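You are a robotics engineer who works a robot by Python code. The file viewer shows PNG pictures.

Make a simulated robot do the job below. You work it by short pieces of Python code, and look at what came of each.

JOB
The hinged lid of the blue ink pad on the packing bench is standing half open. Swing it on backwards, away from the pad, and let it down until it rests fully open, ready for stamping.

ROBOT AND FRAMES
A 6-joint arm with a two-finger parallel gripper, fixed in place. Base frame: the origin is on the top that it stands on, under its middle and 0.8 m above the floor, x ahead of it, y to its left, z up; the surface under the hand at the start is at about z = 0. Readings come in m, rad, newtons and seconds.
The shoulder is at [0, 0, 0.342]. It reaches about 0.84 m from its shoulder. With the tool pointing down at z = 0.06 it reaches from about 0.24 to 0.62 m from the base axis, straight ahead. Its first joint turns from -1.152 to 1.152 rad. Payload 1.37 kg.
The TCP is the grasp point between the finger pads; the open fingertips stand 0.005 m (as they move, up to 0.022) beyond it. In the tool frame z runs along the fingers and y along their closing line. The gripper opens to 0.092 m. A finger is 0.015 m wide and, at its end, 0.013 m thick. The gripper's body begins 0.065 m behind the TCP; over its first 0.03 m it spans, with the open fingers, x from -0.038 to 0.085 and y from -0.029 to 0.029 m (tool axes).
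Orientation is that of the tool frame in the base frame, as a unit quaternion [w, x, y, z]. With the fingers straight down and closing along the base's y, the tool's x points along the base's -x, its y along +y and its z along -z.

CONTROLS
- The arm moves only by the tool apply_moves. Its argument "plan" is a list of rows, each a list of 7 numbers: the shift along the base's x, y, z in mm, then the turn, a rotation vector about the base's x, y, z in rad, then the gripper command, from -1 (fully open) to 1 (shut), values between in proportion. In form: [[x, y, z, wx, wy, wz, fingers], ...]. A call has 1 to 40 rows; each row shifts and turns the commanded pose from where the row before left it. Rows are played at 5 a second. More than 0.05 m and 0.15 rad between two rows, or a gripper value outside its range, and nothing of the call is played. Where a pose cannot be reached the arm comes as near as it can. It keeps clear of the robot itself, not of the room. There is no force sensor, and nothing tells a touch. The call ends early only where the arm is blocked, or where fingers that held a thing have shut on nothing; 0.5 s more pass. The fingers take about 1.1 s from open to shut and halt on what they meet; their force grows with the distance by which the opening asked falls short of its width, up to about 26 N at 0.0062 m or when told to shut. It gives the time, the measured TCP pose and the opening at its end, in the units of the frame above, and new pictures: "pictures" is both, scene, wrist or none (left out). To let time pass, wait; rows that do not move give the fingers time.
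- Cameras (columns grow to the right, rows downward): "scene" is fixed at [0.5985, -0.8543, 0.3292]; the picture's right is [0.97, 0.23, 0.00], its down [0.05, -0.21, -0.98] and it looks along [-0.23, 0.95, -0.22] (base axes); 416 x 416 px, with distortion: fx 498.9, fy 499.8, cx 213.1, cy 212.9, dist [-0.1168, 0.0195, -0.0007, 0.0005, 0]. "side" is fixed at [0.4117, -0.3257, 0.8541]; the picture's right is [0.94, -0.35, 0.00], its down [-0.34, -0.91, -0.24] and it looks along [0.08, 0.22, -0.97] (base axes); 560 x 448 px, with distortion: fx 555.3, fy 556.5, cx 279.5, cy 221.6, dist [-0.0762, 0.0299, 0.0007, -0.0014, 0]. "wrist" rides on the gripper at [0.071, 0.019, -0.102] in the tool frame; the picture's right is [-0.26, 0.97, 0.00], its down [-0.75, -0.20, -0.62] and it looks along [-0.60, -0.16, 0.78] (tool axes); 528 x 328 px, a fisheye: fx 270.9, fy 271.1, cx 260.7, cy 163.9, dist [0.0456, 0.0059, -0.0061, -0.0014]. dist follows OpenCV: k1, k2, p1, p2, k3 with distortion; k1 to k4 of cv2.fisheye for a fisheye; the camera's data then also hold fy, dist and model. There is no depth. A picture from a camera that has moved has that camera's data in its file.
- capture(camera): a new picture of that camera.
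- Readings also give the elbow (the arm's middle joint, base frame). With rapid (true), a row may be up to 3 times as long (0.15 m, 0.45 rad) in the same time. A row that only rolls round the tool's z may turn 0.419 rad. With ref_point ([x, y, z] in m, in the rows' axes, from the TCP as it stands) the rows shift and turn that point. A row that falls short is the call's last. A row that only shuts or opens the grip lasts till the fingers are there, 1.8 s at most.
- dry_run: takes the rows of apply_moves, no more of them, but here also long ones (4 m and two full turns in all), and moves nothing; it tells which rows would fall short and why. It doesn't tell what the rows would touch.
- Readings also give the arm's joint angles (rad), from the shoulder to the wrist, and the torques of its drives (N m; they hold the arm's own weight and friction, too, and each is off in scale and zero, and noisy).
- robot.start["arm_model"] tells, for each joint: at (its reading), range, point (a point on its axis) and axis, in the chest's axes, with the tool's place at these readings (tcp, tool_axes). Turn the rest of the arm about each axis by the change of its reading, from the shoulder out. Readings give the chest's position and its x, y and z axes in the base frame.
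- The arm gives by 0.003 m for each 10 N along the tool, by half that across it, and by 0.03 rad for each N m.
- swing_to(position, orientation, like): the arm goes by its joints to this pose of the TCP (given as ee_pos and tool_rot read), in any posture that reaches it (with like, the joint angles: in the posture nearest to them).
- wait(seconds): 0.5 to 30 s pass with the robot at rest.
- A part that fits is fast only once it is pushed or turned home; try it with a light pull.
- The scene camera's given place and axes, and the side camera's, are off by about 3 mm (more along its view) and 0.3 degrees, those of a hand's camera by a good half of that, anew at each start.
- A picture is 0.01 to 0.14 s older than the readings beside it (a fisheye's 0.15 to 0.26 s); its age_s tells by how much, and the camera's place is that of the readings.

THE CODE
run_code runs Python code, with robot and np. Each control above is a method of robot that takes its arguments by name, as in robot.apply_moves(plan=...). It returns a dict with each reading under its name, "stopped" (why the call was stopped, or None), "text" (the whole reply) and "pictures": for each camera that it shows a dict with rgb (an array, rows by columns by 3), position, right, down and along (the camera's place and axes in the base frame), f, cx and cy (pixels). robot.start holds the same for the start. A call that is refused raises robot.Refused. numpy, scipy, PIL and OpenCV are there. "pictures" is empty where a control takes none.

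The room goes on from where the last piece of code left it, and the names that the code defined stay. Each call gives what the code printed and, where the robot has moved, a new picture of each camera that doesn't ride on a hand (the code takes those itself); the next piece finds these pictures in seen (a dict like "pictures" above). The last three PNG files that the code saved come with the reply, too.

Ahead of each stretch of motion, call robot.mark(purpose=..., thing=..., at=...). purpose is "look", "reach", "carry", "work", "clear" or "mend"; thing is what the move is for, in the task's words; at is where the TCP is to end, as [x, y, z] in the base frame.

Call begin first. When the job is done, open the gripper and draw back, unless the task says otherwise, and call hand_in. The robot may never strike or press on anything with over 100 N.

Request:
begin()

```text
The code runs in /workdir/runs/start0.
clock: 0.0
ee_pos: [0.3015, -0.2994, 0.2558]
tool_rot: [0.0, 0.001, 1.0, -0.001]
opening: 0.092
joint angles: [0.782, 0.538, 0.0, 1.85, 0.0, 0.754, -0.782]
joint torques: [-0.02, -9.79, 0.41, -4.41, 0.12, 0.13, -0.15]
elbow: [0.1477, -0.1483, 0.6347]
chest position: [-0.0008, -0.0008, 0.3417]
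chest axes: [[1.0, 0.0004, 0.0], [-0.0004, 1.0, 0.0], [0.0, 0.0, 1.0]]
at 0 s; pictures: scene, side
```

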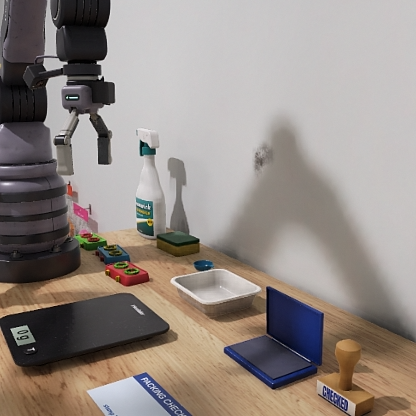

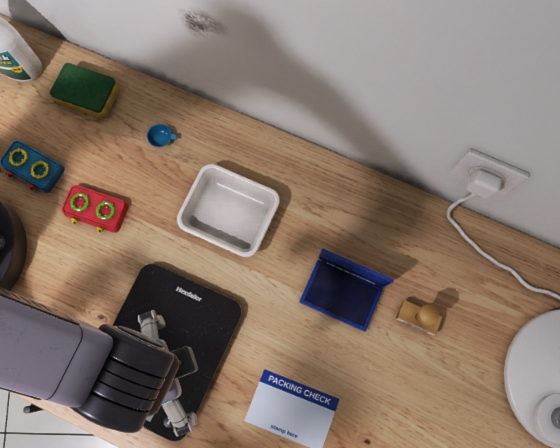

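```python
import cv2
from PIL import Image
S=robot.start
print(S.keys()); print(S['arm_model'])
P=S['pictures']
for k,v in P.items():
    print(k,{a:b for a,b in v.items() if a!='rgb'})
def crop(p,x0,y0,x1,y1,s,name):
    im=cv2.resize(p['rgb'][y0:y1,x0:x1],None,fx=s,fy=s,interpolation=cv2.INTER_CUBIC)
    Image.fromarray(im).save(name); return im
def avg(cam,n=6):
    ps=[robot.capture(camera=cam)['pictures'][cam] for i in range(n)]
    p=dict(ps[0]); p['rgb']=np.mean([q['rgb'] for q in ps],0).astype(np.uint8); return p
A={c:avg(c) for c in ['scene','side']}
crop(A['scene'],210,270,350,400,7,'a.png')
crop(A['side'],285,235,410,345,8,'b.png')
w=robot.capture(camera='wrist')['pictures']['wrist']
print({a:b for a,b in w.items() if a!='rgb'})
crop(w,0,0,528,328,2,'c.png')
```

```text
dict_keys(['stopped', 'text', 'clock', 'ee_pos', 'tool_rot', 'opening', 'joint angles', 'joint torques', 'elbow', 'chest position', 'chest axes', 'pictures', 'arm_model'])
{'at': [0.78103, 0.53791, 0.0, 1.85005, -0.00017, 0.75363, -0.78103], 'range': [[-1.11701, 1.11701], [-1.46608, 2.05949], [0.0, 0.0], [0.03491, 2.56563], [-2.86234, 2.86234], [-2.00713, 2.00713], [-3.00197, 3.00197]], 'point': [[0.0, 0.0, -0.122], [0.0, 0.0, 0.0], [0.0391, -0.0388, 0.0924], [0.149, -0.1477, 0.2922], [0.2085, -0.2068, 0.2474], [0.3016, -0.299, 0.1077], [0.3016, -0.299, 0.0397]], 'axis': [[0.0, 0.0, -1.0], [0.7041, 0.7101, 0.0], [0.0, 0.0, 0.0], [0.7041, 0.7101, 0.0], [0.486, -0.4818, -0.7292], [0.7039, 0.7103, -0.0002], [0.0, -0.0002, -1.0]], 'slides': [False, False, False, False, False, False, False], 'tcp': [0.3016, -0.2991, -0.0863], 'tool_axes': [[-1.0, -0.0002, 0.0], [-0.0002, 1.0, -0.0002], [0.0, -0.0002, -1.0]]}
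scene {'position': array([ 0.5985, -0.8543,  0.3292]), 'right': array([0.9721, 0.2345, 0.    ]), 'down': array([ 0.0508, -0.2106, -0.9762]), 'along': array([-0.2289,  0.949 , -0.2166]), 'f': 498.9, 'cx': 213.1, 'cy': 212.9, 'fy': 499.8, 'dist': array([-0.1168,  0.0195, -0.0007,  0.0005,  0.    ]), 'model': 'radial', 'age_s': 0.047}
wrist {'position': array([ 0.2311, -0.2799,  0.3564]), 'right': array([ 2.602e-01,  9.655e-01, -3.000e-04]), 'down': array([ 0.7534, -0.2029,  0.6254]), 'along': array([ 0.6039, -0.163 , -0.7803]), 'f': 270.9, 'cx': 260.7, 'cy': 163.9, 'fy': 271.1, 'dist': array([ 0.0456,  0.0059, -0.0061, -0.0014]), 'model': 'fisheye', 'age_s': 0.216}
side {'position': array([ 0.4117, -0.3257,  0.8541]), 'right': array([ 0.9355, -0.3532,  0.    ]), 'down': array([-0.343 , -0.9085, -0.2386]), 'along': array([ 0.0843,  0.2232, -0.9711]), 'f': 555.3, 'cx': 279.5, 'cy': 221.6, 'fy': 556.5, 'dist': array([-0.0762,  0.0299,  0.0007, -0.0014,  0.    ]), 'model': 'radial', 'age_s': 0.032}
{'position': array([ 0.2311, -0.2799,  0.3564]), 'right': array([ 2.602e-01,  9.655e-01, -3.000e-04]), 'down': array([ 0.7534, -0.2029,  0.6254]), 'along': array([ 0.6039, -0.163 , -0.7803]), 'f': 270.9, 'cx': 260.7, 'cy': 163.9, 'fy': 271.1, 'dist': array([ 0.0456,  0.0059, -0.0061, -0.0014]), 'model': 'fisheye', 'age_s': 0.216}
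at 0 s; pictures: a.png, b.png, c.png
```

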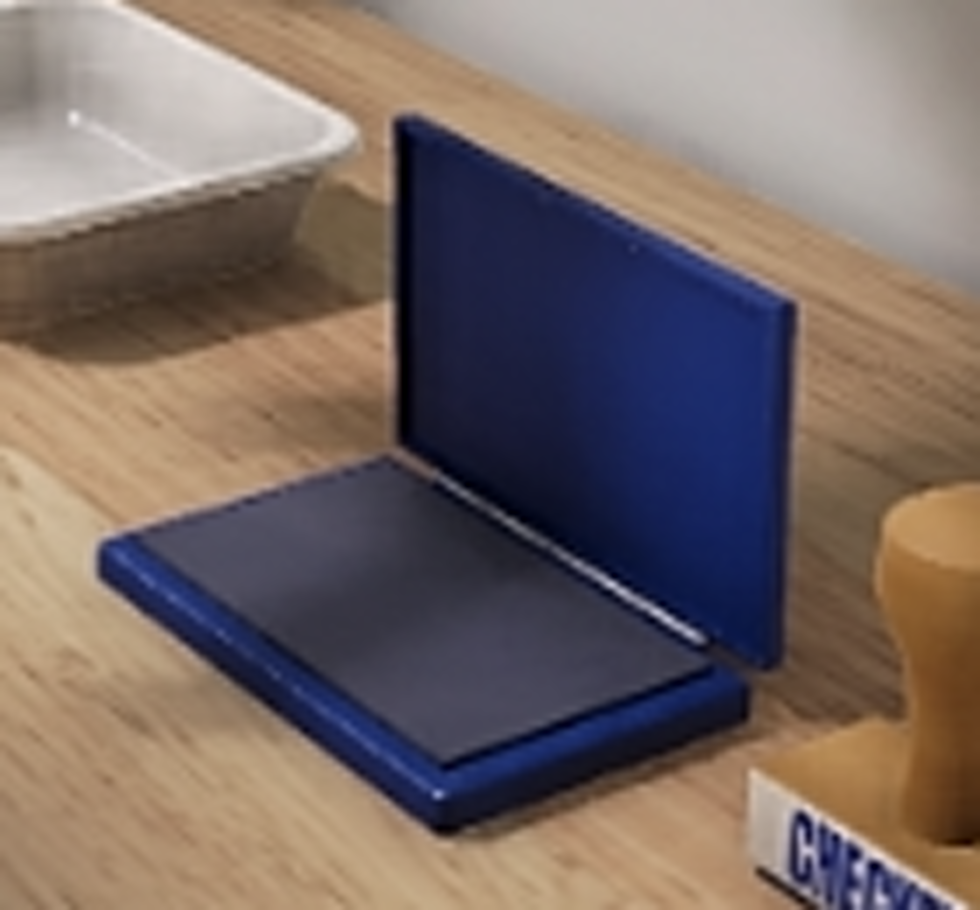

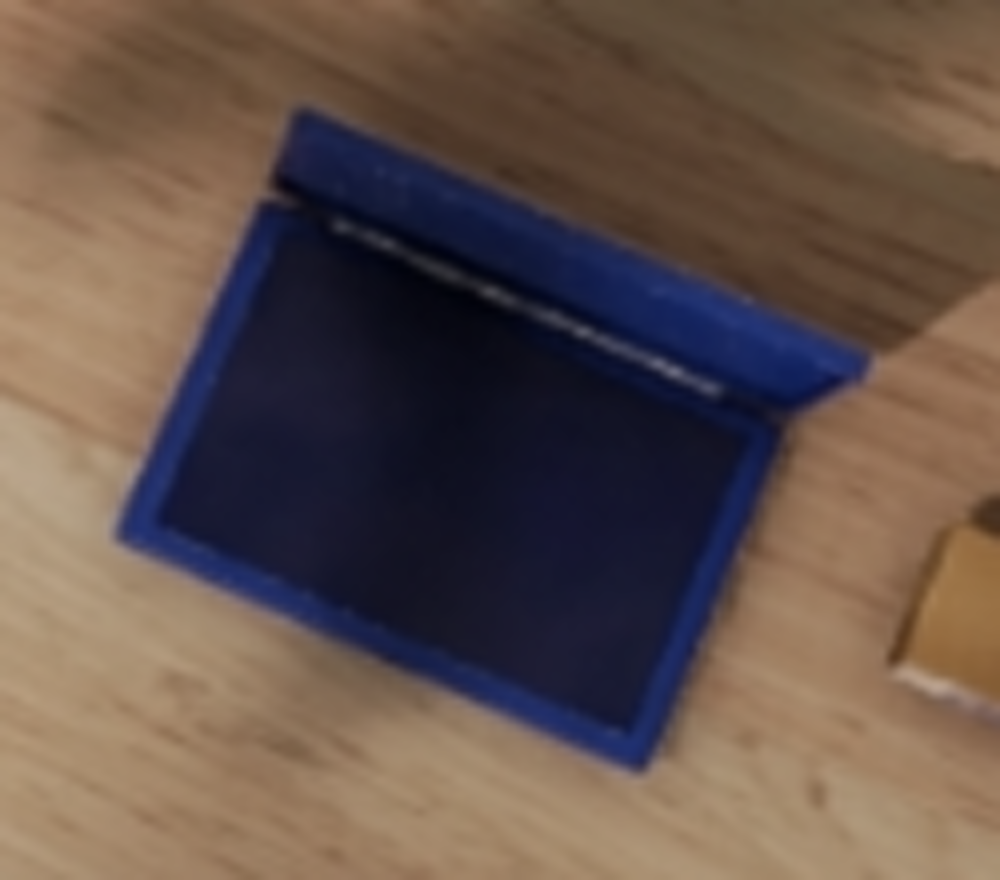

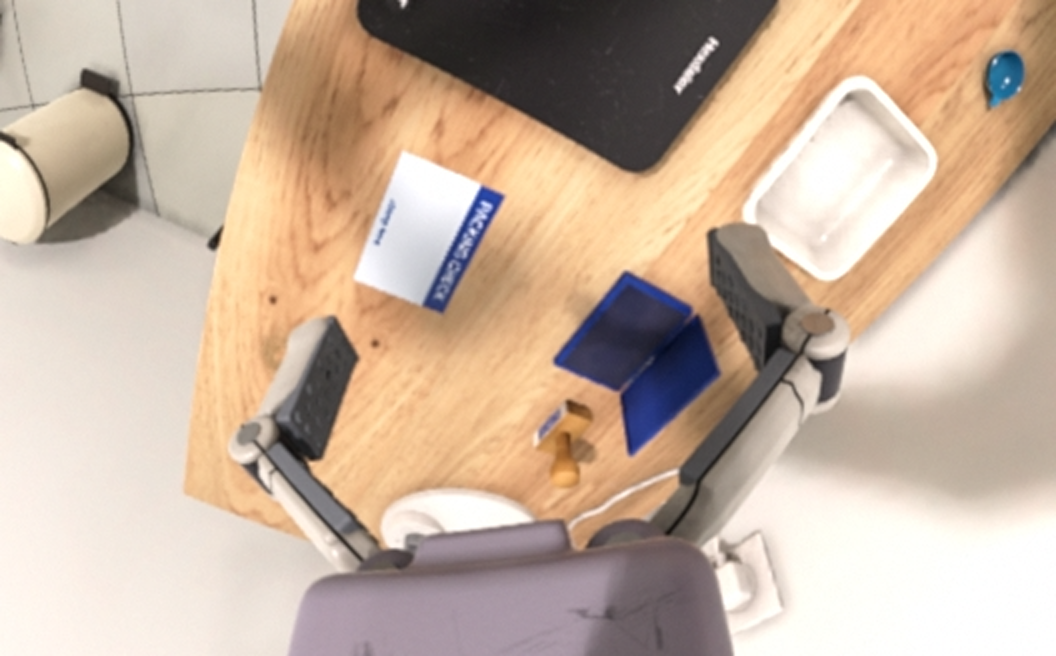

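```python
from scipy.spatial.transform import Rotation as Rot
np.set_printoptions(precision=4,suppress=True)
def KM(p): return np.array([[p['f'],0,p['cx']],[0,p['fy'],p['cy']],[0,0,1.]])
def RM(p): return np.array([p['right'],p['down'],p['along']])
def ray(p,uv):
    uv=np.array(uv,float).reshape(1,1,2)
    if p['model']=='fisheye': n=cv2.fisheye.undistortPoints(uv,KM(p),np.array(p['dist']))
    else: n=cv2.undistortPoints(uv,KM(p),np.array(p['dist']))
    d=RM(p).T@np.r_[n.ravel(),1]; return np.array(p['position']),d/np.linalg.norm(d)
def proj(p,X):
    X=(np.atleast_2d(X)-p['position'])@RM(p).T
    if p['model']=='fisheye': u,_=cv2.fisheye.projectPoints(X.reshape(-1,1,3),np.zeros(3),np.zeros(3),KM(p),np.array(p['dist']))
    else: u,_=cv2.projectPoints(X.reshape(-1,1,3),np.zeros(3),np.zeros(3),KM(p),np.array(p['dist']))
    return u.reshape(-1,2)
def onz(p,uv,z):
    o,d=ray(p,uv); return o+d*(z-o[2])/d[2]
def tri(*obs):
    M=np.zeros((3,3));b=np.zeros(3);rs=[ray(*o) for o in obs]
    for o,d in rs:
        Q=np.eye(3)-np.outer(d,d);M+=Q;b+=Q@o
    X=np.linalg.solve(M,b)
    return X,[round(np.linalg.norm(np.cross(X-o,d)),4) for o,d in rs]
sc=lambda u,v:(A['scene'],(210+(u+.5)/7-.5,270+(v+.5)/7-.5))
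sd=lambda u,v:(A['side'],(285+(u+.5)/8-.5,235+(v+.5)/8-.5))
w0=w
wr=lambda u,v:(w0,((u+.5)/2-.5,(v+.5)/2-.5))
print('lid top L',tri(sc(405,116),sd(300,108),wr(720,372)))
print('lid top R',tri(sc(790,303),sd(870,362),wr(631,453)))
print('base front L',tri(sc(98,543),sd(118,535),wr(626,272)))
print('base front R',tri(sc(440,797),sd(645,768),wr(554,361)))
print('base back R',tri(sc(750,680),sd(783,425),wr(619,392)))
print('pad FL',tri(sc(138,535),sd(162,522)))
print('pad FR',tri(sc(445,765),sd(628,732)))
print('pad BR',tri(sc(715,662),sd(748,435)))
print('hinge L',tri(sc(437,478),sd(332,226)))
print('hinge R',tri(sc(705,640),sd(722,392)))
print('lid low R',tri(sc(770,668),sd(790,412)))
print('lid low L',tri(sc(398,443),sd(270,187)))
print('base bottom', onz(*sc(440,835),0),onz(*sc(98,577),0),onz(*sc(750,718),0))
for uv in [(100,52),(300,140),(440,200),(555,248)]: print('wall',onz(A['side'],uv,0))
for uv in [(230,257),(330,303),(410,340)]: print('wall',onz(A['scene'],uv,0))
print('stamp top',tri((A['scene'],(348,344)),(A['side'],(430,316)),wr(565,478)))
print('plug',onz(A['side'],(484,185),.08))
print('tray',tri((A['scene'],(261,288)),(A['side'],(278,194))))
crop(A['side'],280,120,560,448,4,'b.png')
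crop(A['scene'],0,0,416,416,3,'a.png')
```

```text
lid top L (array([ 0.5205, -0.2073,  0.0821]), [np.float64(0.0009), np.float64(0.002), np.float64(0.0017)])
lid top R (array([ 0.5969, -0.2837,  0.0816]), [np.float64(0.0011), np.float64(0.0017), np.float64(0.002)])
base front L (array([ 0.4688, -0.2594,  0.0091]), [np.float64(0.001), np.float64(0.0011), np.float64(0.0019)])
base front R (array([ 0.5446, -0.3345,  0.0089]), [np.float64(0.001), np.float64(0.0016), np.float64(0.0019)])
base back R (array([ 0.5944, -0.285 ,  0.0105]), [np.float64(0.0007), np.float64(0.0012), np.float64(0.0007)])
pad FL (array([ 0.4775, -0.2594,  0.0127]), [np.float64(0.0002), np.float64(0.0002)])
pad FR (array([ 0.5448, -0.327 ,  0.0119]), [np.float64(0.0004), np.float64(0.0004)])
pad BR (array([ 0.5876, -0.2837,  0.0127]), [np.float64(0.0002), np.float64(0.0002)])
hinge L (array([ 0.5292, -0.2179,  0.0102]), [np.float64(0.0002), np.float64(0.0002)])
hinge R (array([ 0.5859, -0.2744,  0.0119]), [np.float64(0.0007), np.float64(0.0007)])
lid low R (array([ 0.5972, -0.2825,  0.0119]), [np.float64(0.0001), np.float64(0.0001)])
lid low L (array([ 0.5202, -0.207 ,  0.0117]), [np.float64(0.0002), np.float64(0.0002)])
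base bottom [ 0.5443 -0.3299  0.    ] [ 0.4684 -0.2543  0.    ] [ 0.5941 -0.28    0.    ]
wall [0.3013 0.2642 0.    ]
wall [ 0.5662 -0.0122  0.    ]
wall [ 0.7405 -0.1872  0.    ]
wall [ 0.8822 -0.3251  0.    ]
wall [0.3904 0.1657 0.    ]
wall [ 0.6072 -0.048   0.    ]
wall [ 0.7229 -0.164   0.    ]
stamp top (array([ 0.6266, -0.3468,  0.0745]), [np.float64(0.0016), np.float64(0.0021), np.float64(0.0023)])
plug [ 0.7811 -0.2025  0.08  ]
tray (array([ 0.4958, -0.0961,  0.0357]), [np.float64(0.0002), np.float64(0.0002)])
at 0 s; pictures: b.png, a.png
```

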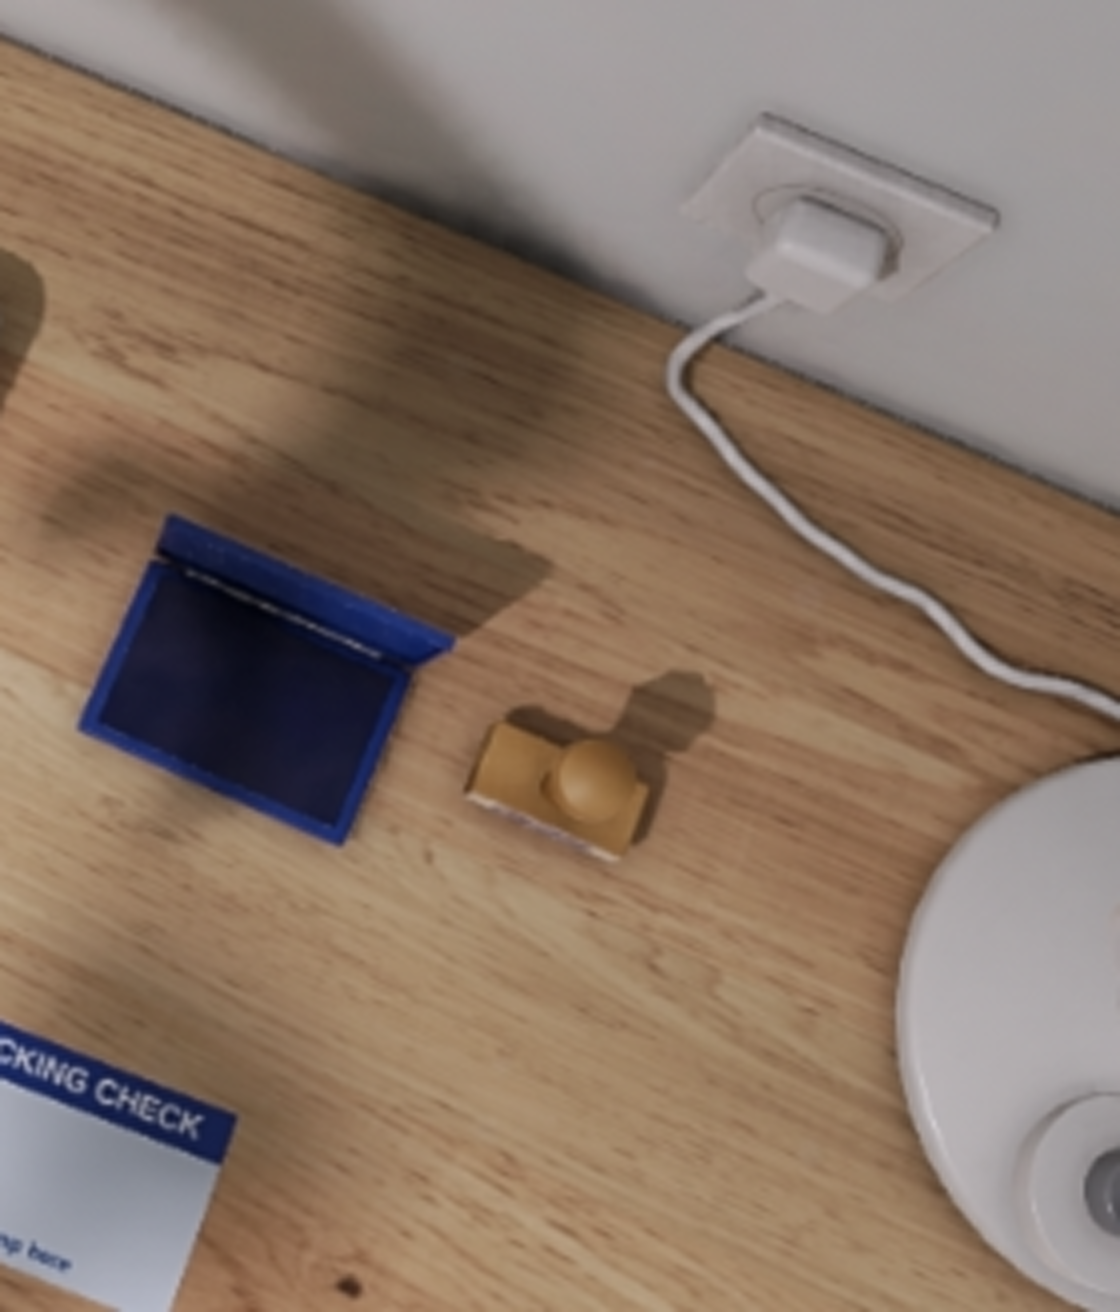

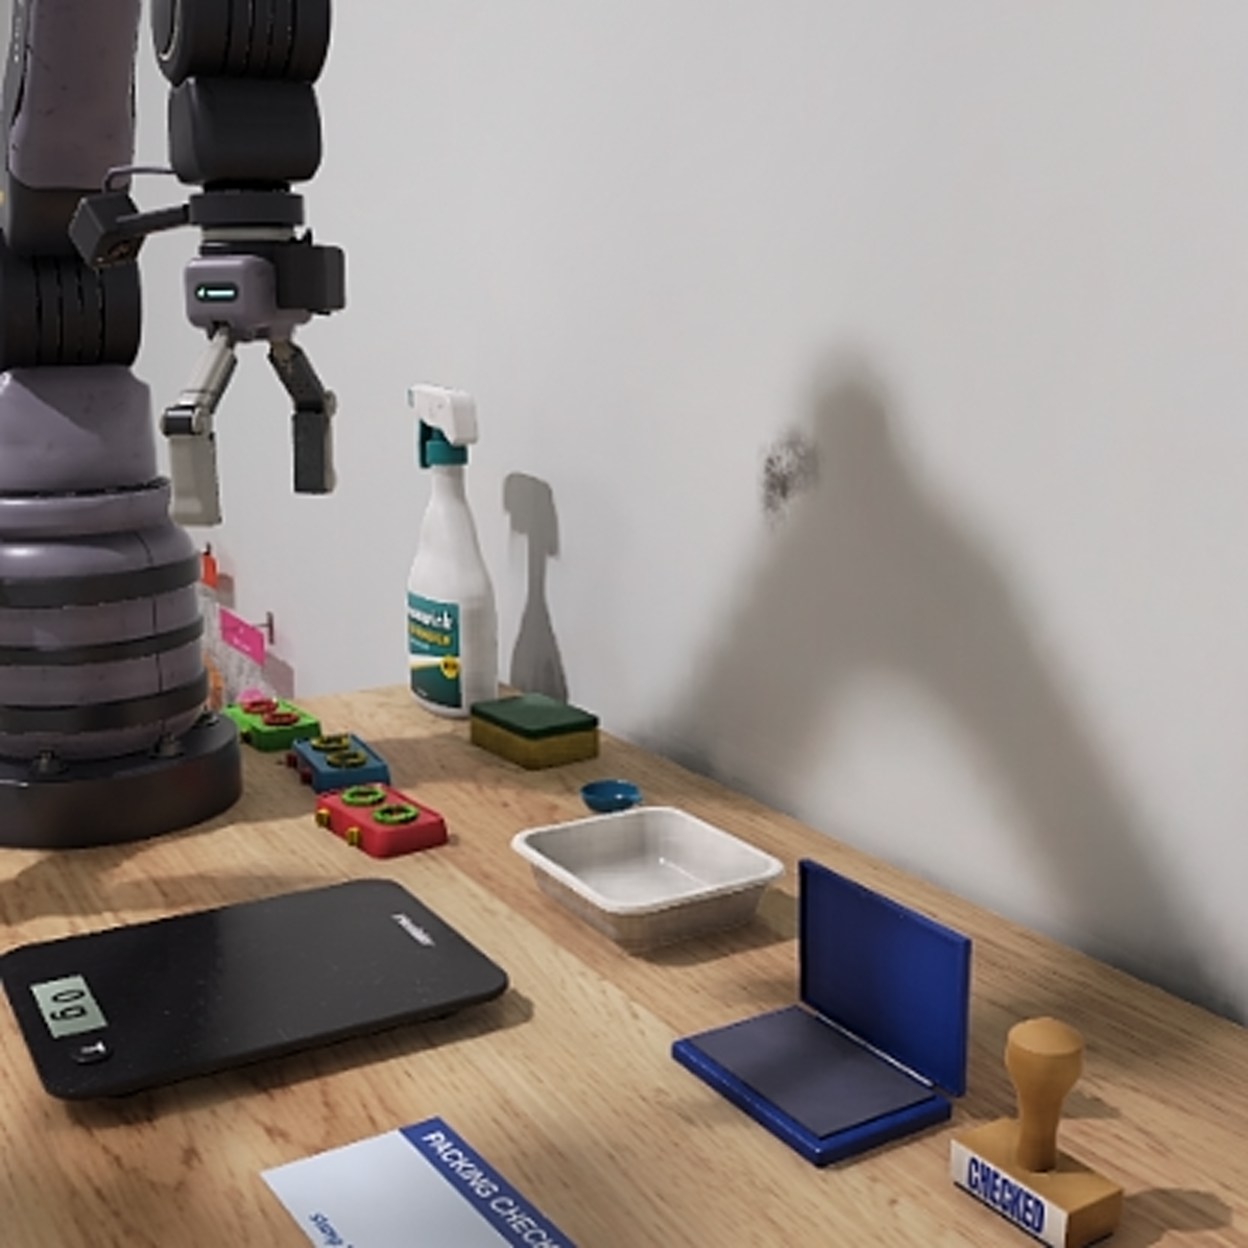

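```python
H=np.array([0.5578,-0.2461,0.011]); a=np.array([1,-1,0])/2**.5; b=np.array([1,1,0])/2**.5; Z=np.array([0,0,1.])
def q2R(q): return Rot.from_quat([q[1],q[2],q[3],q[0]])
Rdown=Rot.from_matrix(np.c_[-a,b,-Z])
def Rtool(psi,phi): return Rot.from_rotvec(-a*np.radians(phi))*Rot.from_rotvec(-b*np.radians(psi))*Rdown
print(Rtool(12,0).as_matrix(),Rtool(12,8).as_matrix())
gc=lambda g:float(np.clip(1-g/0.046,-1,1))
cur=dict(p=np.array(S['ee_pos']),R=q2R(S['tool_rot']),g=0.092)
def rows(way):
    p,R=cur['p'],cur['R'];out=[]
    for p1,R1,g in way:
        out.append([*map(float,(p1-p)*1000),*map(float,(R1*R.inv()).as_rotvec()),gc(g)]);p,R=p1,R1
    return out
def go(way,pictures='wrist'):
    r=robot.apply_moves(plan=rows(way),pictures=pictures)
    cur.update(p=way[-1][0],R=way[-1][1],g=way[-1][2]); print(r['text']); print('cmd',cur['p']); return r
R1=Rtool(12,0); tz=R1.as_matrix()[:,2]
tip=H-0.008*a+0.002*b+Z*(0.071+0.022)
pre=tip-0.0215*tz
p0=cur['p'];c1=pre+np.array([-0.03,-0.005,0.09])
way=[];N=12
dR=(R1*cur['R'].inv()).as_rotvec()
for i in range(1,N+1):
    t=i/N;s=3*t*t-2*t**3
    way.append(((1-s)**2*p0+2*s*(1-s)*c1+s*s*pre,Rot.from_rotvec(dR*s)*cur['R'],0.092+(0.018-0.092)*min(1,t*1.2)))
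print(np.array(rows(way)))
app=way
test=way+[(H-0.008*a+0.05*(np.sin(th)*b+np.cos(th)*Z)+0.015*b-0.021*tz,R1,0.03) for th in np.radians([0,30,60,90])]
print(robot.dry_run(plan=rows(test))['text'])
```

```text
[[-0.6917  0.7071  0.147 ]
 [ 0.6917  0.7071 -0.147 ]
 [-0.2079 -0.     -0.9781]] [[-0.7121  0.7002  0.0508]
 [ 0.6712  0.7002 -0.2433]
 [-0.2059 -0.1392 -0.9686]]
[[  8.5409   2.2826  -1.6234  -0.0016  -0.0039  -0.0154  -0.8391]
 [ 22.8518   6.0951  -4.6867  -0.0044  -0.0108  -0.0424  -0.6783]
 [ 32.4008   8.6066  -7.6324  -0.0066  -0.0164  -0.0641  -0.5174]
 [ 37.0117   9.7674 -10.5065  -0.0083  -0.0205  -0.0804  -0.3565]
 [ 37.1461   9.7082 -13.1886  -0.0094  -0.0233  -0.0912  -0.1957]
 [ 33.7211   8.689  -15.4398  -0.01    -0.0247  -0.0966  -0.0348]
 [ 27.9269   7.0469 -16.9499  -0.01    -0.0247  -0.0966   0.1261]
 [ 21.0449   5.1453 -17.3849  -0.0094  -0.0233  -0.0912   0.287 ]
 [ 14.2656   3.3213 -16.4346  -0.0083  -0.0205  -0.0804   0.4478]
 [  8.5058   1.835  -13.8599  -0.0066  -0.0164  -0.0641   0.6087]
 [  4.2272   0.817   -9.5406  -0.0044  -0.0108  -0.0424   0.6087]
 [  1.2537   0.2175  -3.5226  -0.0016  -0.0039  -0.0154   0.6087]]
every row is in reach
at 0 s; pictures: scene, side
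```

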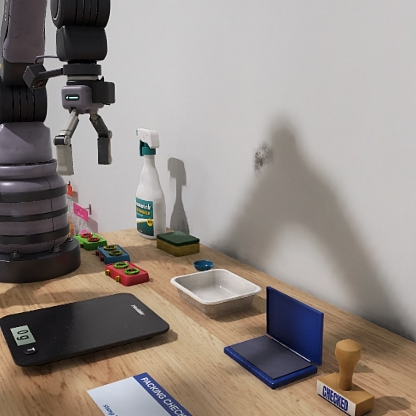

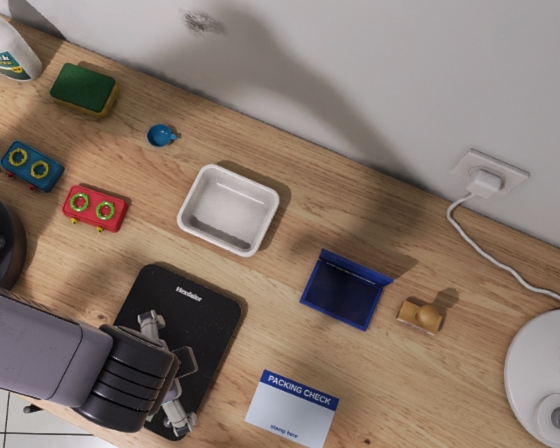

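```python
robot.mark(purpose='reach',thing='lid of the blue ink pad',at=pre.tolist())
r=go(app,'none')
def look(n=4):
    global ws,ss
    ss=avg('scene',n); ws=avg('wrist',n)
    crop(ws,0,0,528,328,2,'c.png'); crop(ss,210,210,390,400,6,'a.png')
look()
```

```text
clock: 2.9
ee_pos: [0.5502, -0.2339, 0.1246]
tool_rot: [0.097, 0.382, 0.918, -0.039]
opening: 0.0183
joint angles: [0.377, 1.091, 0.0, 1.215, -0.134, 0.646, 0.51]
joint torques: [-0.47, -14.83, 0.4, -4.62, 0.0, -0.1, -0.09]
elbow: [0.3089, -0.1207, 0.4806]
joints allow a turn about the tool's z of: [2.443, -3.491]
chest position: [-0.0008, -0.0008, 0.3417]
chest axes: [[1.0, 0.0, 0.0], [0.0, 1.0, 0.0], [0.0, 0.0, 1.0]]
cmd [ 0.5504 -0.2359  0.125 ]
at 3 s; pictures: scene, side, c.png, a.png
```

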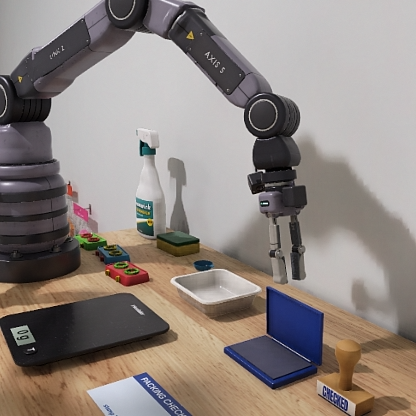

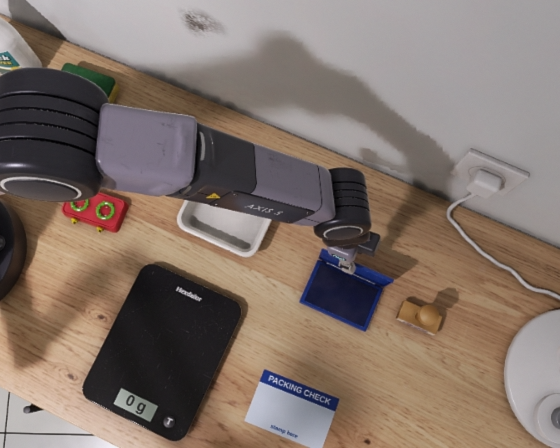

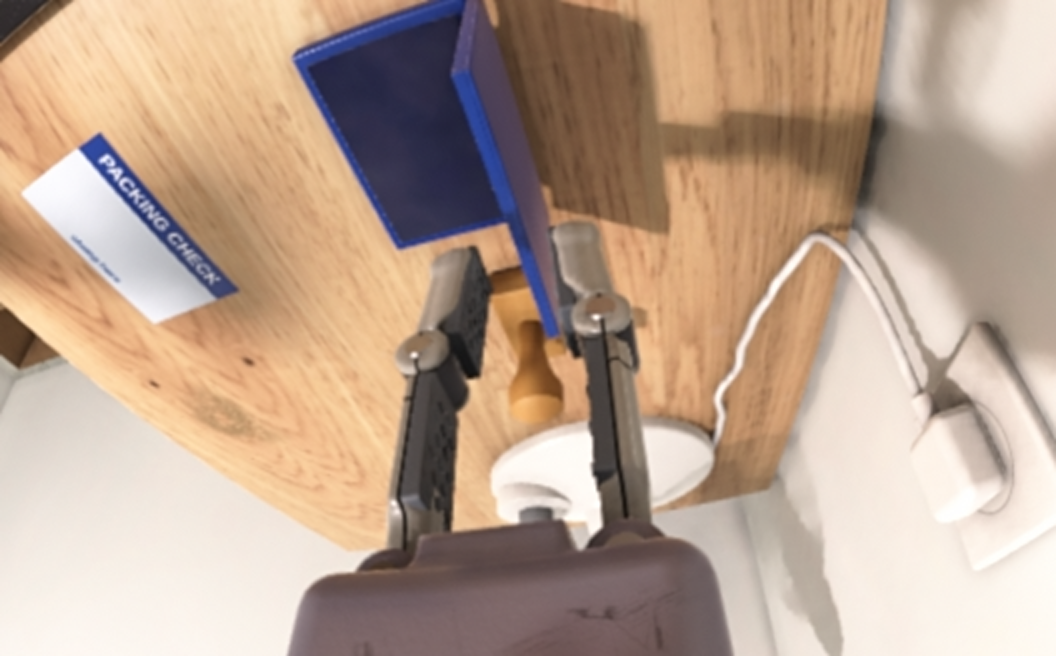

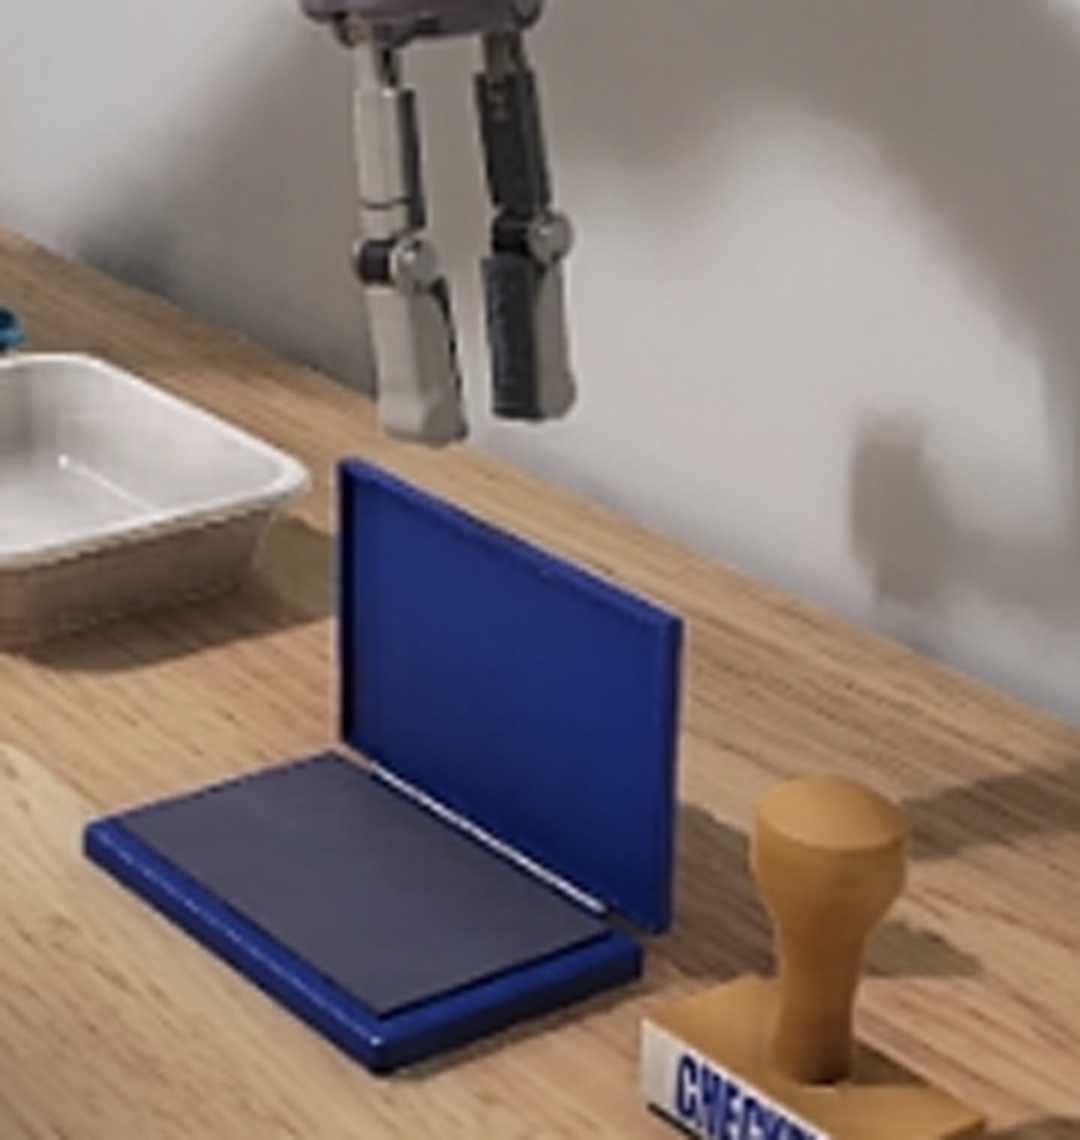

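```python
def lidpts(th,t=0.0055,L=0.071,W=0.054):
    th=np.radians(th);u=np.sin(th)*b+np.cos(th)*Z;n=np.cos(th)*b-np.sin(th)*Z
    return [np.array([H+sa*W*a+l*u+e*n for sa,l in [(-1,0),(1,0),(1,L),(-1,L),(-1,0)]]) for e in (0,t)]
def basepts(): return [np.array([H+sa*0.054*a-l*b-0.001*Z for sa,l in [(-1,0),(1,0),(1,.071),(-1,.071),(-1,0)]])]
def fing(r,ext=0.0215):
    R=q2R(r['tool_rot']);p=np.array(r['ee_pos']);g=r['opening']
    return [p+R.apply([[x,s*g/2,z] for x,z in [(-.0075,ext-.03),(-.0075,ext),(.0075,ext),(.0075,ext-.03)]]) for s in(-1,1)]
def overlay(p,box,s,polys,name):
    im=crop(p,*box,s,name).copy()
    for pl,col in polys:
        for q in pl:
            q=np.concatenate([np.linspace(q[i],q[i+1],10) for i in range(len(q)-1)])
            uv=(proj(p,q)-box[:2]+.5)*s-.5
            cv2.polylines(im,[np.round(uv).astype(np.int32)],False,col,1,cv2.LINE_AA)
    Image.fromarray(im).save(name)
pol=[(lidpts(0),(255,255,0)),(basepts(),(0,255,0)),(fing(r),(255,0,0))]
overlay(ws,(130,0,340,200),5,pol,'c.png'); overlay(ss,(210,230,350,400),7,pol,'a.png')
for uv in [(452,73),(470,71),(546,337),(558,335)]:
    X=onz(ws,((uv[0]+.5)/2-.5,(uv[1]+.5)/2-.5),0.082)-H; print(X@a,X@b)
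for uv in [(293,58),(399,248)]:
    X=onz(ws,((uv[0]+.5)/2-.5,(uv[1]+.5)/2-.5),0.01)-H; print(X@a,X@b)
```

```text
-0.05298488202846335 -0.003047388371278944
-0.052117349147323064 0.0013279001478411065
0.05520496247393384 -0.004656575586199227
0.05552375978094082 -4.4913110426835836e-05
-0.05248023230620807 -0.07190455877970774
0.05283983230967205 -0.0718801534159994
at 3 s; pictures: c.png, a.png
```

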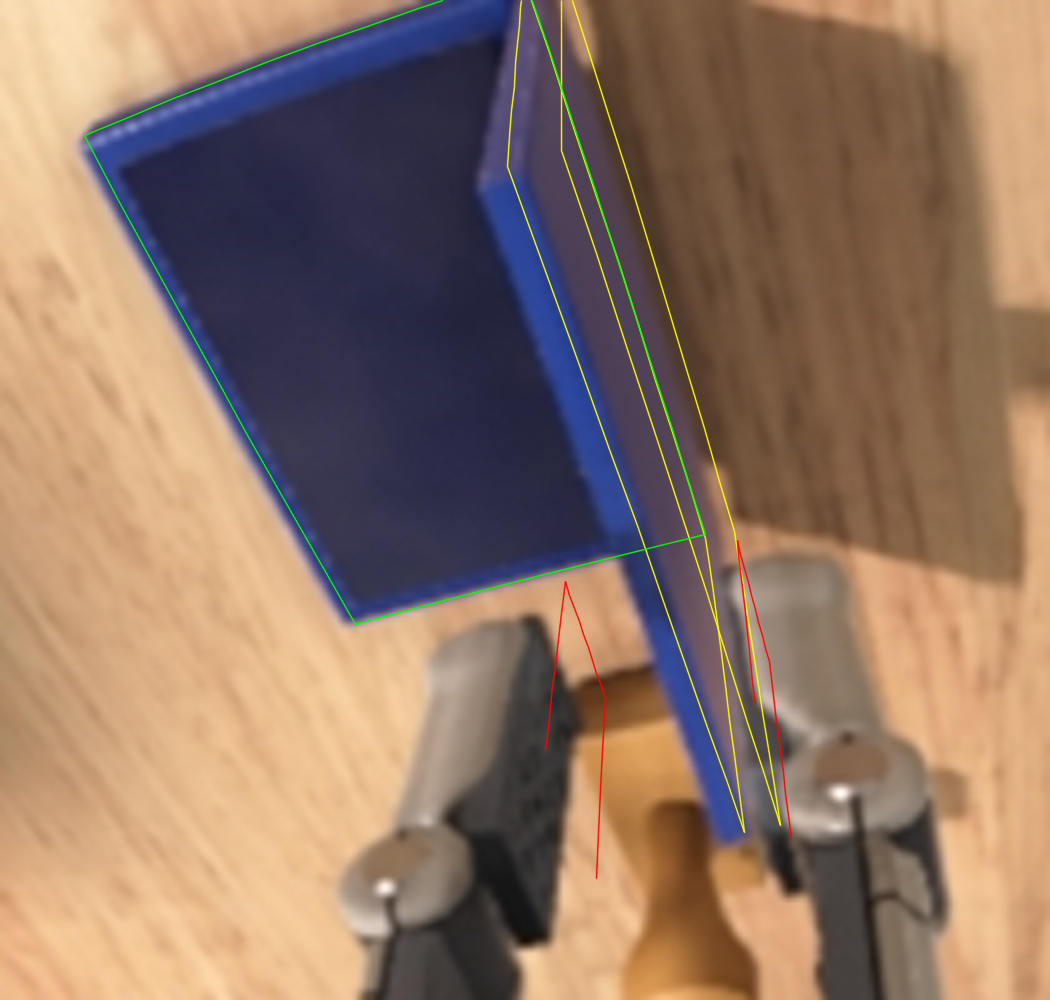

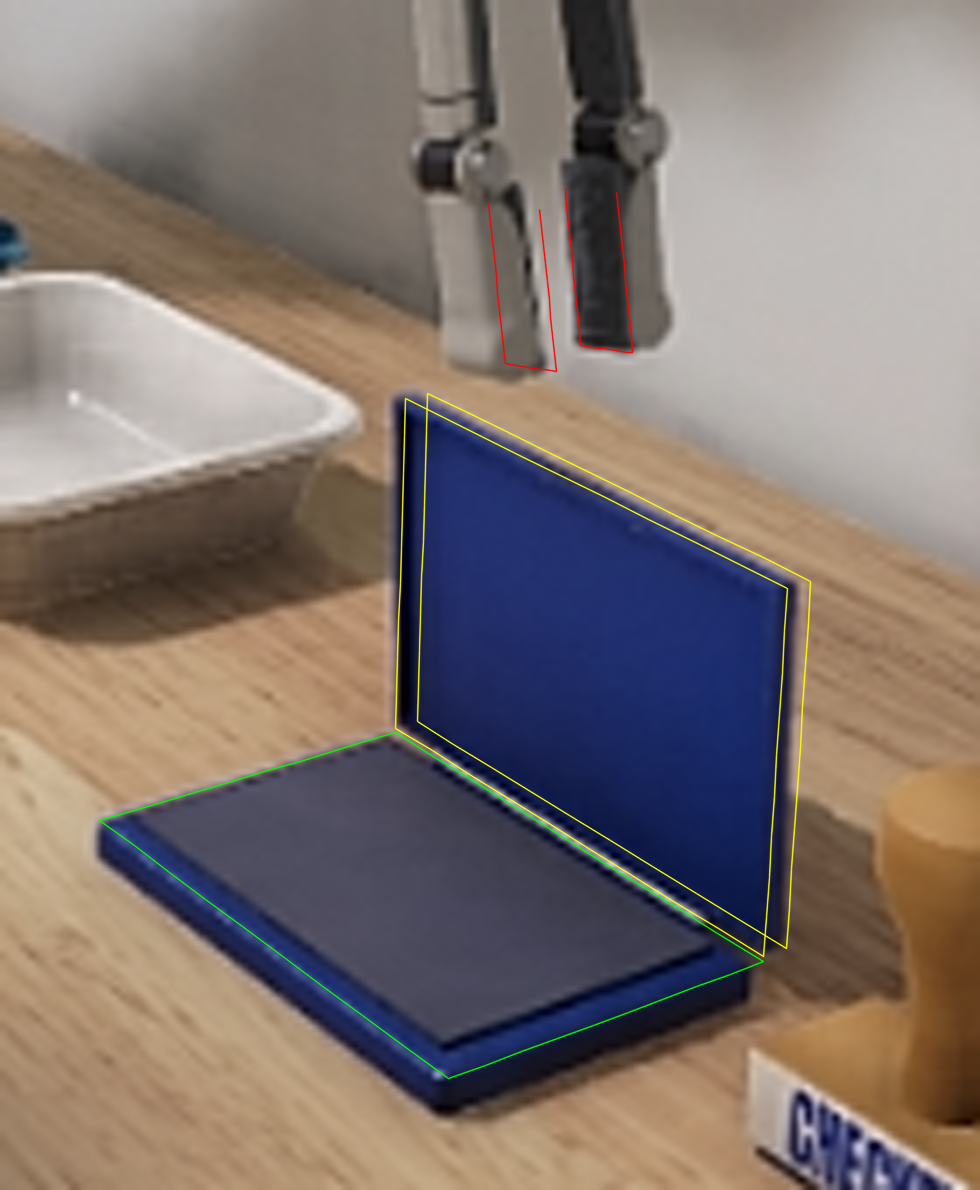

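```python
H=H-0.001*b
def pose(th,d,g,phi=0,e=0.001):
    t=np.radians(th);u=np.sin(t)*b+np.cos(t)*Z;n=np.cos(t)*b-np.sin(t)*Z
    R=Rtool(12,phi);C=H-0.008*a+(0.071-d)*u+e*n+0.0012*Z
    ext=np.interp(g,[0,0.018,0.035,0.05,0.092],[0.022,0.0215,0.020,0.0178,0.005])
    return (C-R.apply([0,-g/2,ext]),R,g)
down=H-0.008*a+0.001*b+Z*0.056-0.0215*tz
p0=cur['p']
robot.mark(purpose='reach',thing='lid of the blue ink pad',at=down.tolist())
r=go([(p0+(down-p0)*s,R1,0.018) for s in (0.2,0.55,0.85,1)],'none')
ths=[-1,4,10,16,22,28,34,40,45,50,53]
gs=[.018,.018,.018,.018,.018,.022,.022,.0255,.0255,.029,.029]
arc=[pose(t,np.interp(t,[0,30,60],[.016,.019,.028]),g) for t,g in zip(ths,gs)]
print(np.array(rows(arc)))
robot.mark(purpose='work',thing='lid of the blue ink pad',at=arc[-1][0].tolist())
r=go(arc,'none')
look()
pol=[(lidpts(53,0.005),(255,255,0)),(basepts(),(0,255,0)),(fing(r,.0205),(255,0,0))]
overlay(ws,(100,0,400,250),4,pol,'c.png'); overlay(ss,(210,250,380,400),7,pol,'a.png')
```

```text
clock: 4.2
ee_pos: [0.5485, -0.2382, 0.0874]
tool_rot: [0.097, 0.381, 0.919, -0.039]
opening: 0.0183
joint angles: [0.382, 1.162, 0.0, 1.204, -0.145, 0.586, 0.518]
joint torques: [-0.49, -13.95, 0.41, -4.81, 0.08, 0.08, -0.08]
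elbow: [0.3152, -0.1275, 0.4561]
joints allow a turn about the tool's z of: [2.443, -3.491]
chest position: [-0.0008, -0.0008, 0.3417]
chest axes: [[1.0, 0.0, 0.0], [0.0, 1.0, 0.0], [0.0, 0.0, 1.0]]
cmd [ 0.549  -0.2373  0.088 ]
[[ 5.6851  5.6851  0.2091  0.      0.      0.      0.6087]
 [ 3.3703  3.3703 -0.6118  0.      0.      0.      0.6087]
 [ 3.9284  3.9284 -1.3913  0.      0.      0.      0.6087]
 [ 3.7607  3.7607 -1.9502  0.      0.      0.      0.6087]
 [ 3.554   3.554  -2.475   0.      0.      0.      0.6087]
 [ 4.7774  4.6737 -3.3055  0.      0.      0.      0.5217]
 [ 2.72    2.72   -4.0645  0.      0.      0.      0.5217]
 [ 3.423   3.3322 -4.9646  0.      0.      0.      0.4457]
 [ 1.4369  1.4369 -4.0129  0.      0.      0.      0.4457]
 [ 2.4044  2.3136 -4.3804  0.      0.      0.      0.3696]
 [ 0.5229  0.5229 -2.459   0.      0.      0.      0.3696]]
clock: 6.7
ee_pos: [0.5856, -0.2012, 0.0575]
tool_rot: [0.097, 0.381, 0.919, -0.039]
opening: 0.0293
joint angles: [0.3, 1.286, 0.0, 1.016, -0.157, 0.66, 0.602]
joint torques: [-0.16, -15.11, 0.53, -4.67, 0.03, -0.08, -0.11]
elbow: [0.34, -0.1038, 0.4122]
joints allow a turn about the tool's z of: [2.269, -3.491]
chest position: [-0.0008, -0.0008, 0.3417]
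chest axes: [[1.0, 0.0, 0.0], [0.0, 1.0, 0.0], [0.0, 0.0, 1.0]]
cmd [ 0.5846 -0.202   0.0586]
at 7 s; pictures: scene, side, c.png, a.png
```

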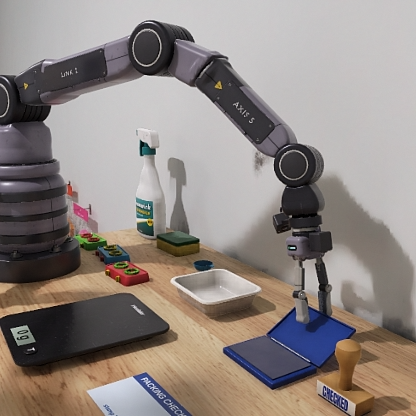

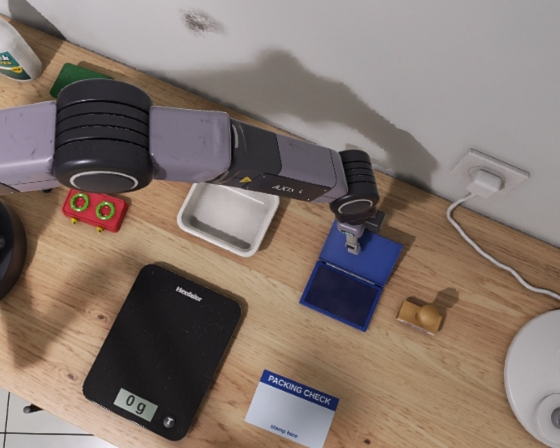

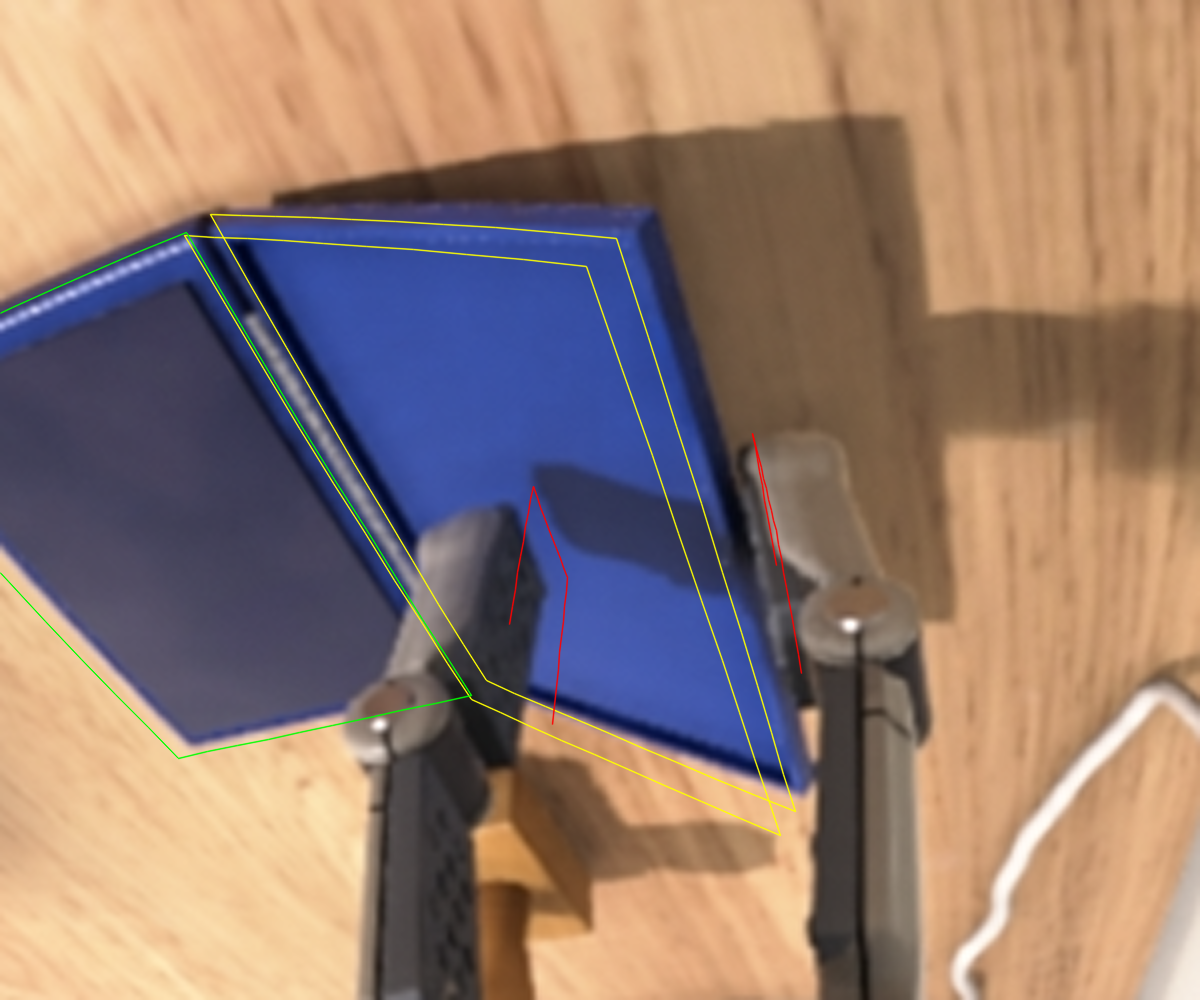

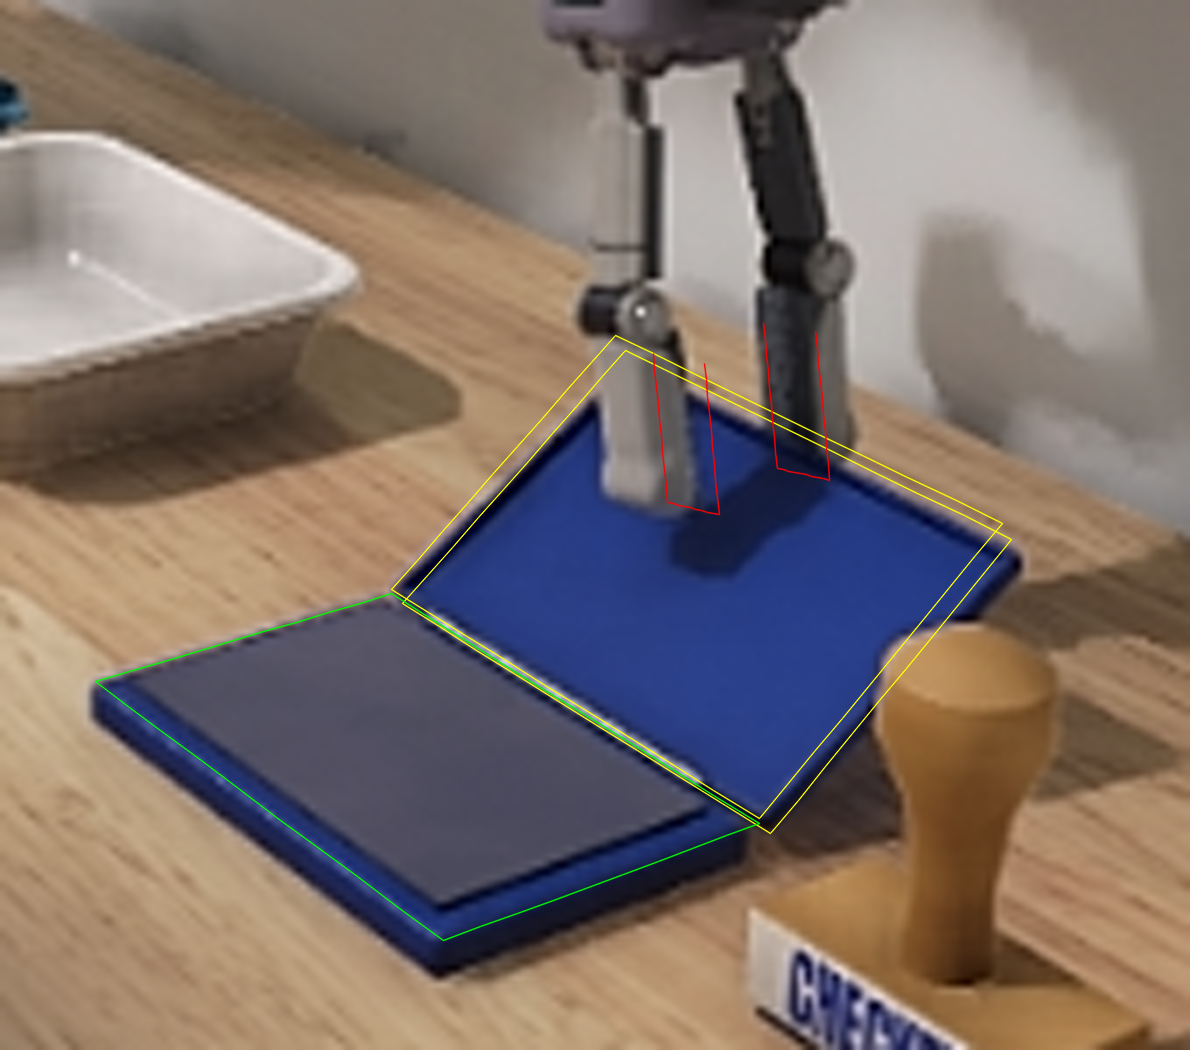

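```python
sd2=avg('side',4)
sc2=lambda u,v:(ss,(210+(u+.5)/7-.5,250+(v+.5)/7-.5))
wr2=lambda u,v:(ws,(100+(u+.5)/4-.5,(v+.5)/4-.5))
loc=lambda X:np.array([(X-H)@a,(X-H)@b,X[2]])
def ona(p,uv,av):
    o,d=ray(p,uv); return o+d*(av-(o-H)@a)/(d@a)
print('outer corner R',loc(ona(*sc2(1023,570),0.054)),'inner',loc(ona(*sc2(1015,553),0.054)))
print('wrist L outer',loc(ona(*wr2(655,208),-0.054)),'inner',loc(ona(*wr2(630,238),-0.054)))
X,e=tri(sc2(1015,553),wr2(797,793));print(loc(X),e)
X,e=tri(sc2(437,618),wr2(250,315));print('hinge',loc(X),e)
for uv in [(885,10),(872,110),(856,205)]:
    pass
print('bench edge',[loc(onz(A['side'],(280+u/4,120+v/4),0))[1] for u,v in [(20,45),(200,122),(660,318),(1000,460)]])
print('stain on wall',loc(tri((A['scene'],(263,157)),(A['side'],(203,22)))[0]))
am=S['arm_model']
def fk(q):
    T=np.eye(4);out=[]
    for i in range(7):
        p=np.array(am['point'][i]);ax=np.array(am['axis'][i])
        out.append((T[:3,:3]@p+T[:3,3]+S['chest position'],T[:3,:3]@ax))
        M=np.eye(4);M[:3,:3]=Rot.from_rotvec(ax*(q[i]-am['at'][i])).as_matrix();M[:3,3]=p-M[:3,:3]@p;T=T@M
    return out,T[:3,:3]@am['tcp']+T[:3,3]+S['chest position'],T[:3,:3]@np.array(am['tool_axes']).T
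J,tcp,_=fk(r['joint angles']);print(J[5],tcp)
def drum(c,ax,rad,h):
    e1=np.cross(ax,Z);e1/=np.linalg.norm(e1);e2=np.cross(ax,e1)
    return [np.array([c+s*h*ax+rad*(np.cos(t)*e1+np.sin(t)*e2) for t in np.linspace(0,2*np.pi,25)]) for s in(-1,1)]
pol=[(drum(*J[5],0.028,0.032),(255,255,0))]
overlay(sd2,(290,130,420,300),6,pol,'b.png'); overlay(ss,(250,120,360,280),6,pol,'a.png')
im=crop(ws,240,80,340,200,9,'c.png');Image.fromarray((255*(im/255.)**0.6).astype(np.uint8)).save('c.png')
```

```text
outer corner R [0.054  0.0636 0.0424] inner [0.054  0.0611 0.0466]
wrist L outer [-0.054   0.0638  0.0458] inner [-0.054   0.0611  0.0506]
[0.054  0.0608 0.0465] [np.float64(0.0002), np.float64(0.0002)]
hinge [-0.0392  0.0015  0.0103] [np.float64(0.001), np.float64(0.001)]
bench edge [np.float64(0.17630887349421892), np.float64(0.1758751839373312), np.float64(0.17594662524969773), np.float64(0.17783387365233674)]
stain on wall [-0.3097  0.1826  0.2264]
(array([ 0.5557, -0.173 ,  0.2478]), array([ 0.1921,  0.9744, -0.1165])) [ 0.5842 -0.2013  0.058 ]
at 7 s; pictures: b.png, a.png, c.png
```

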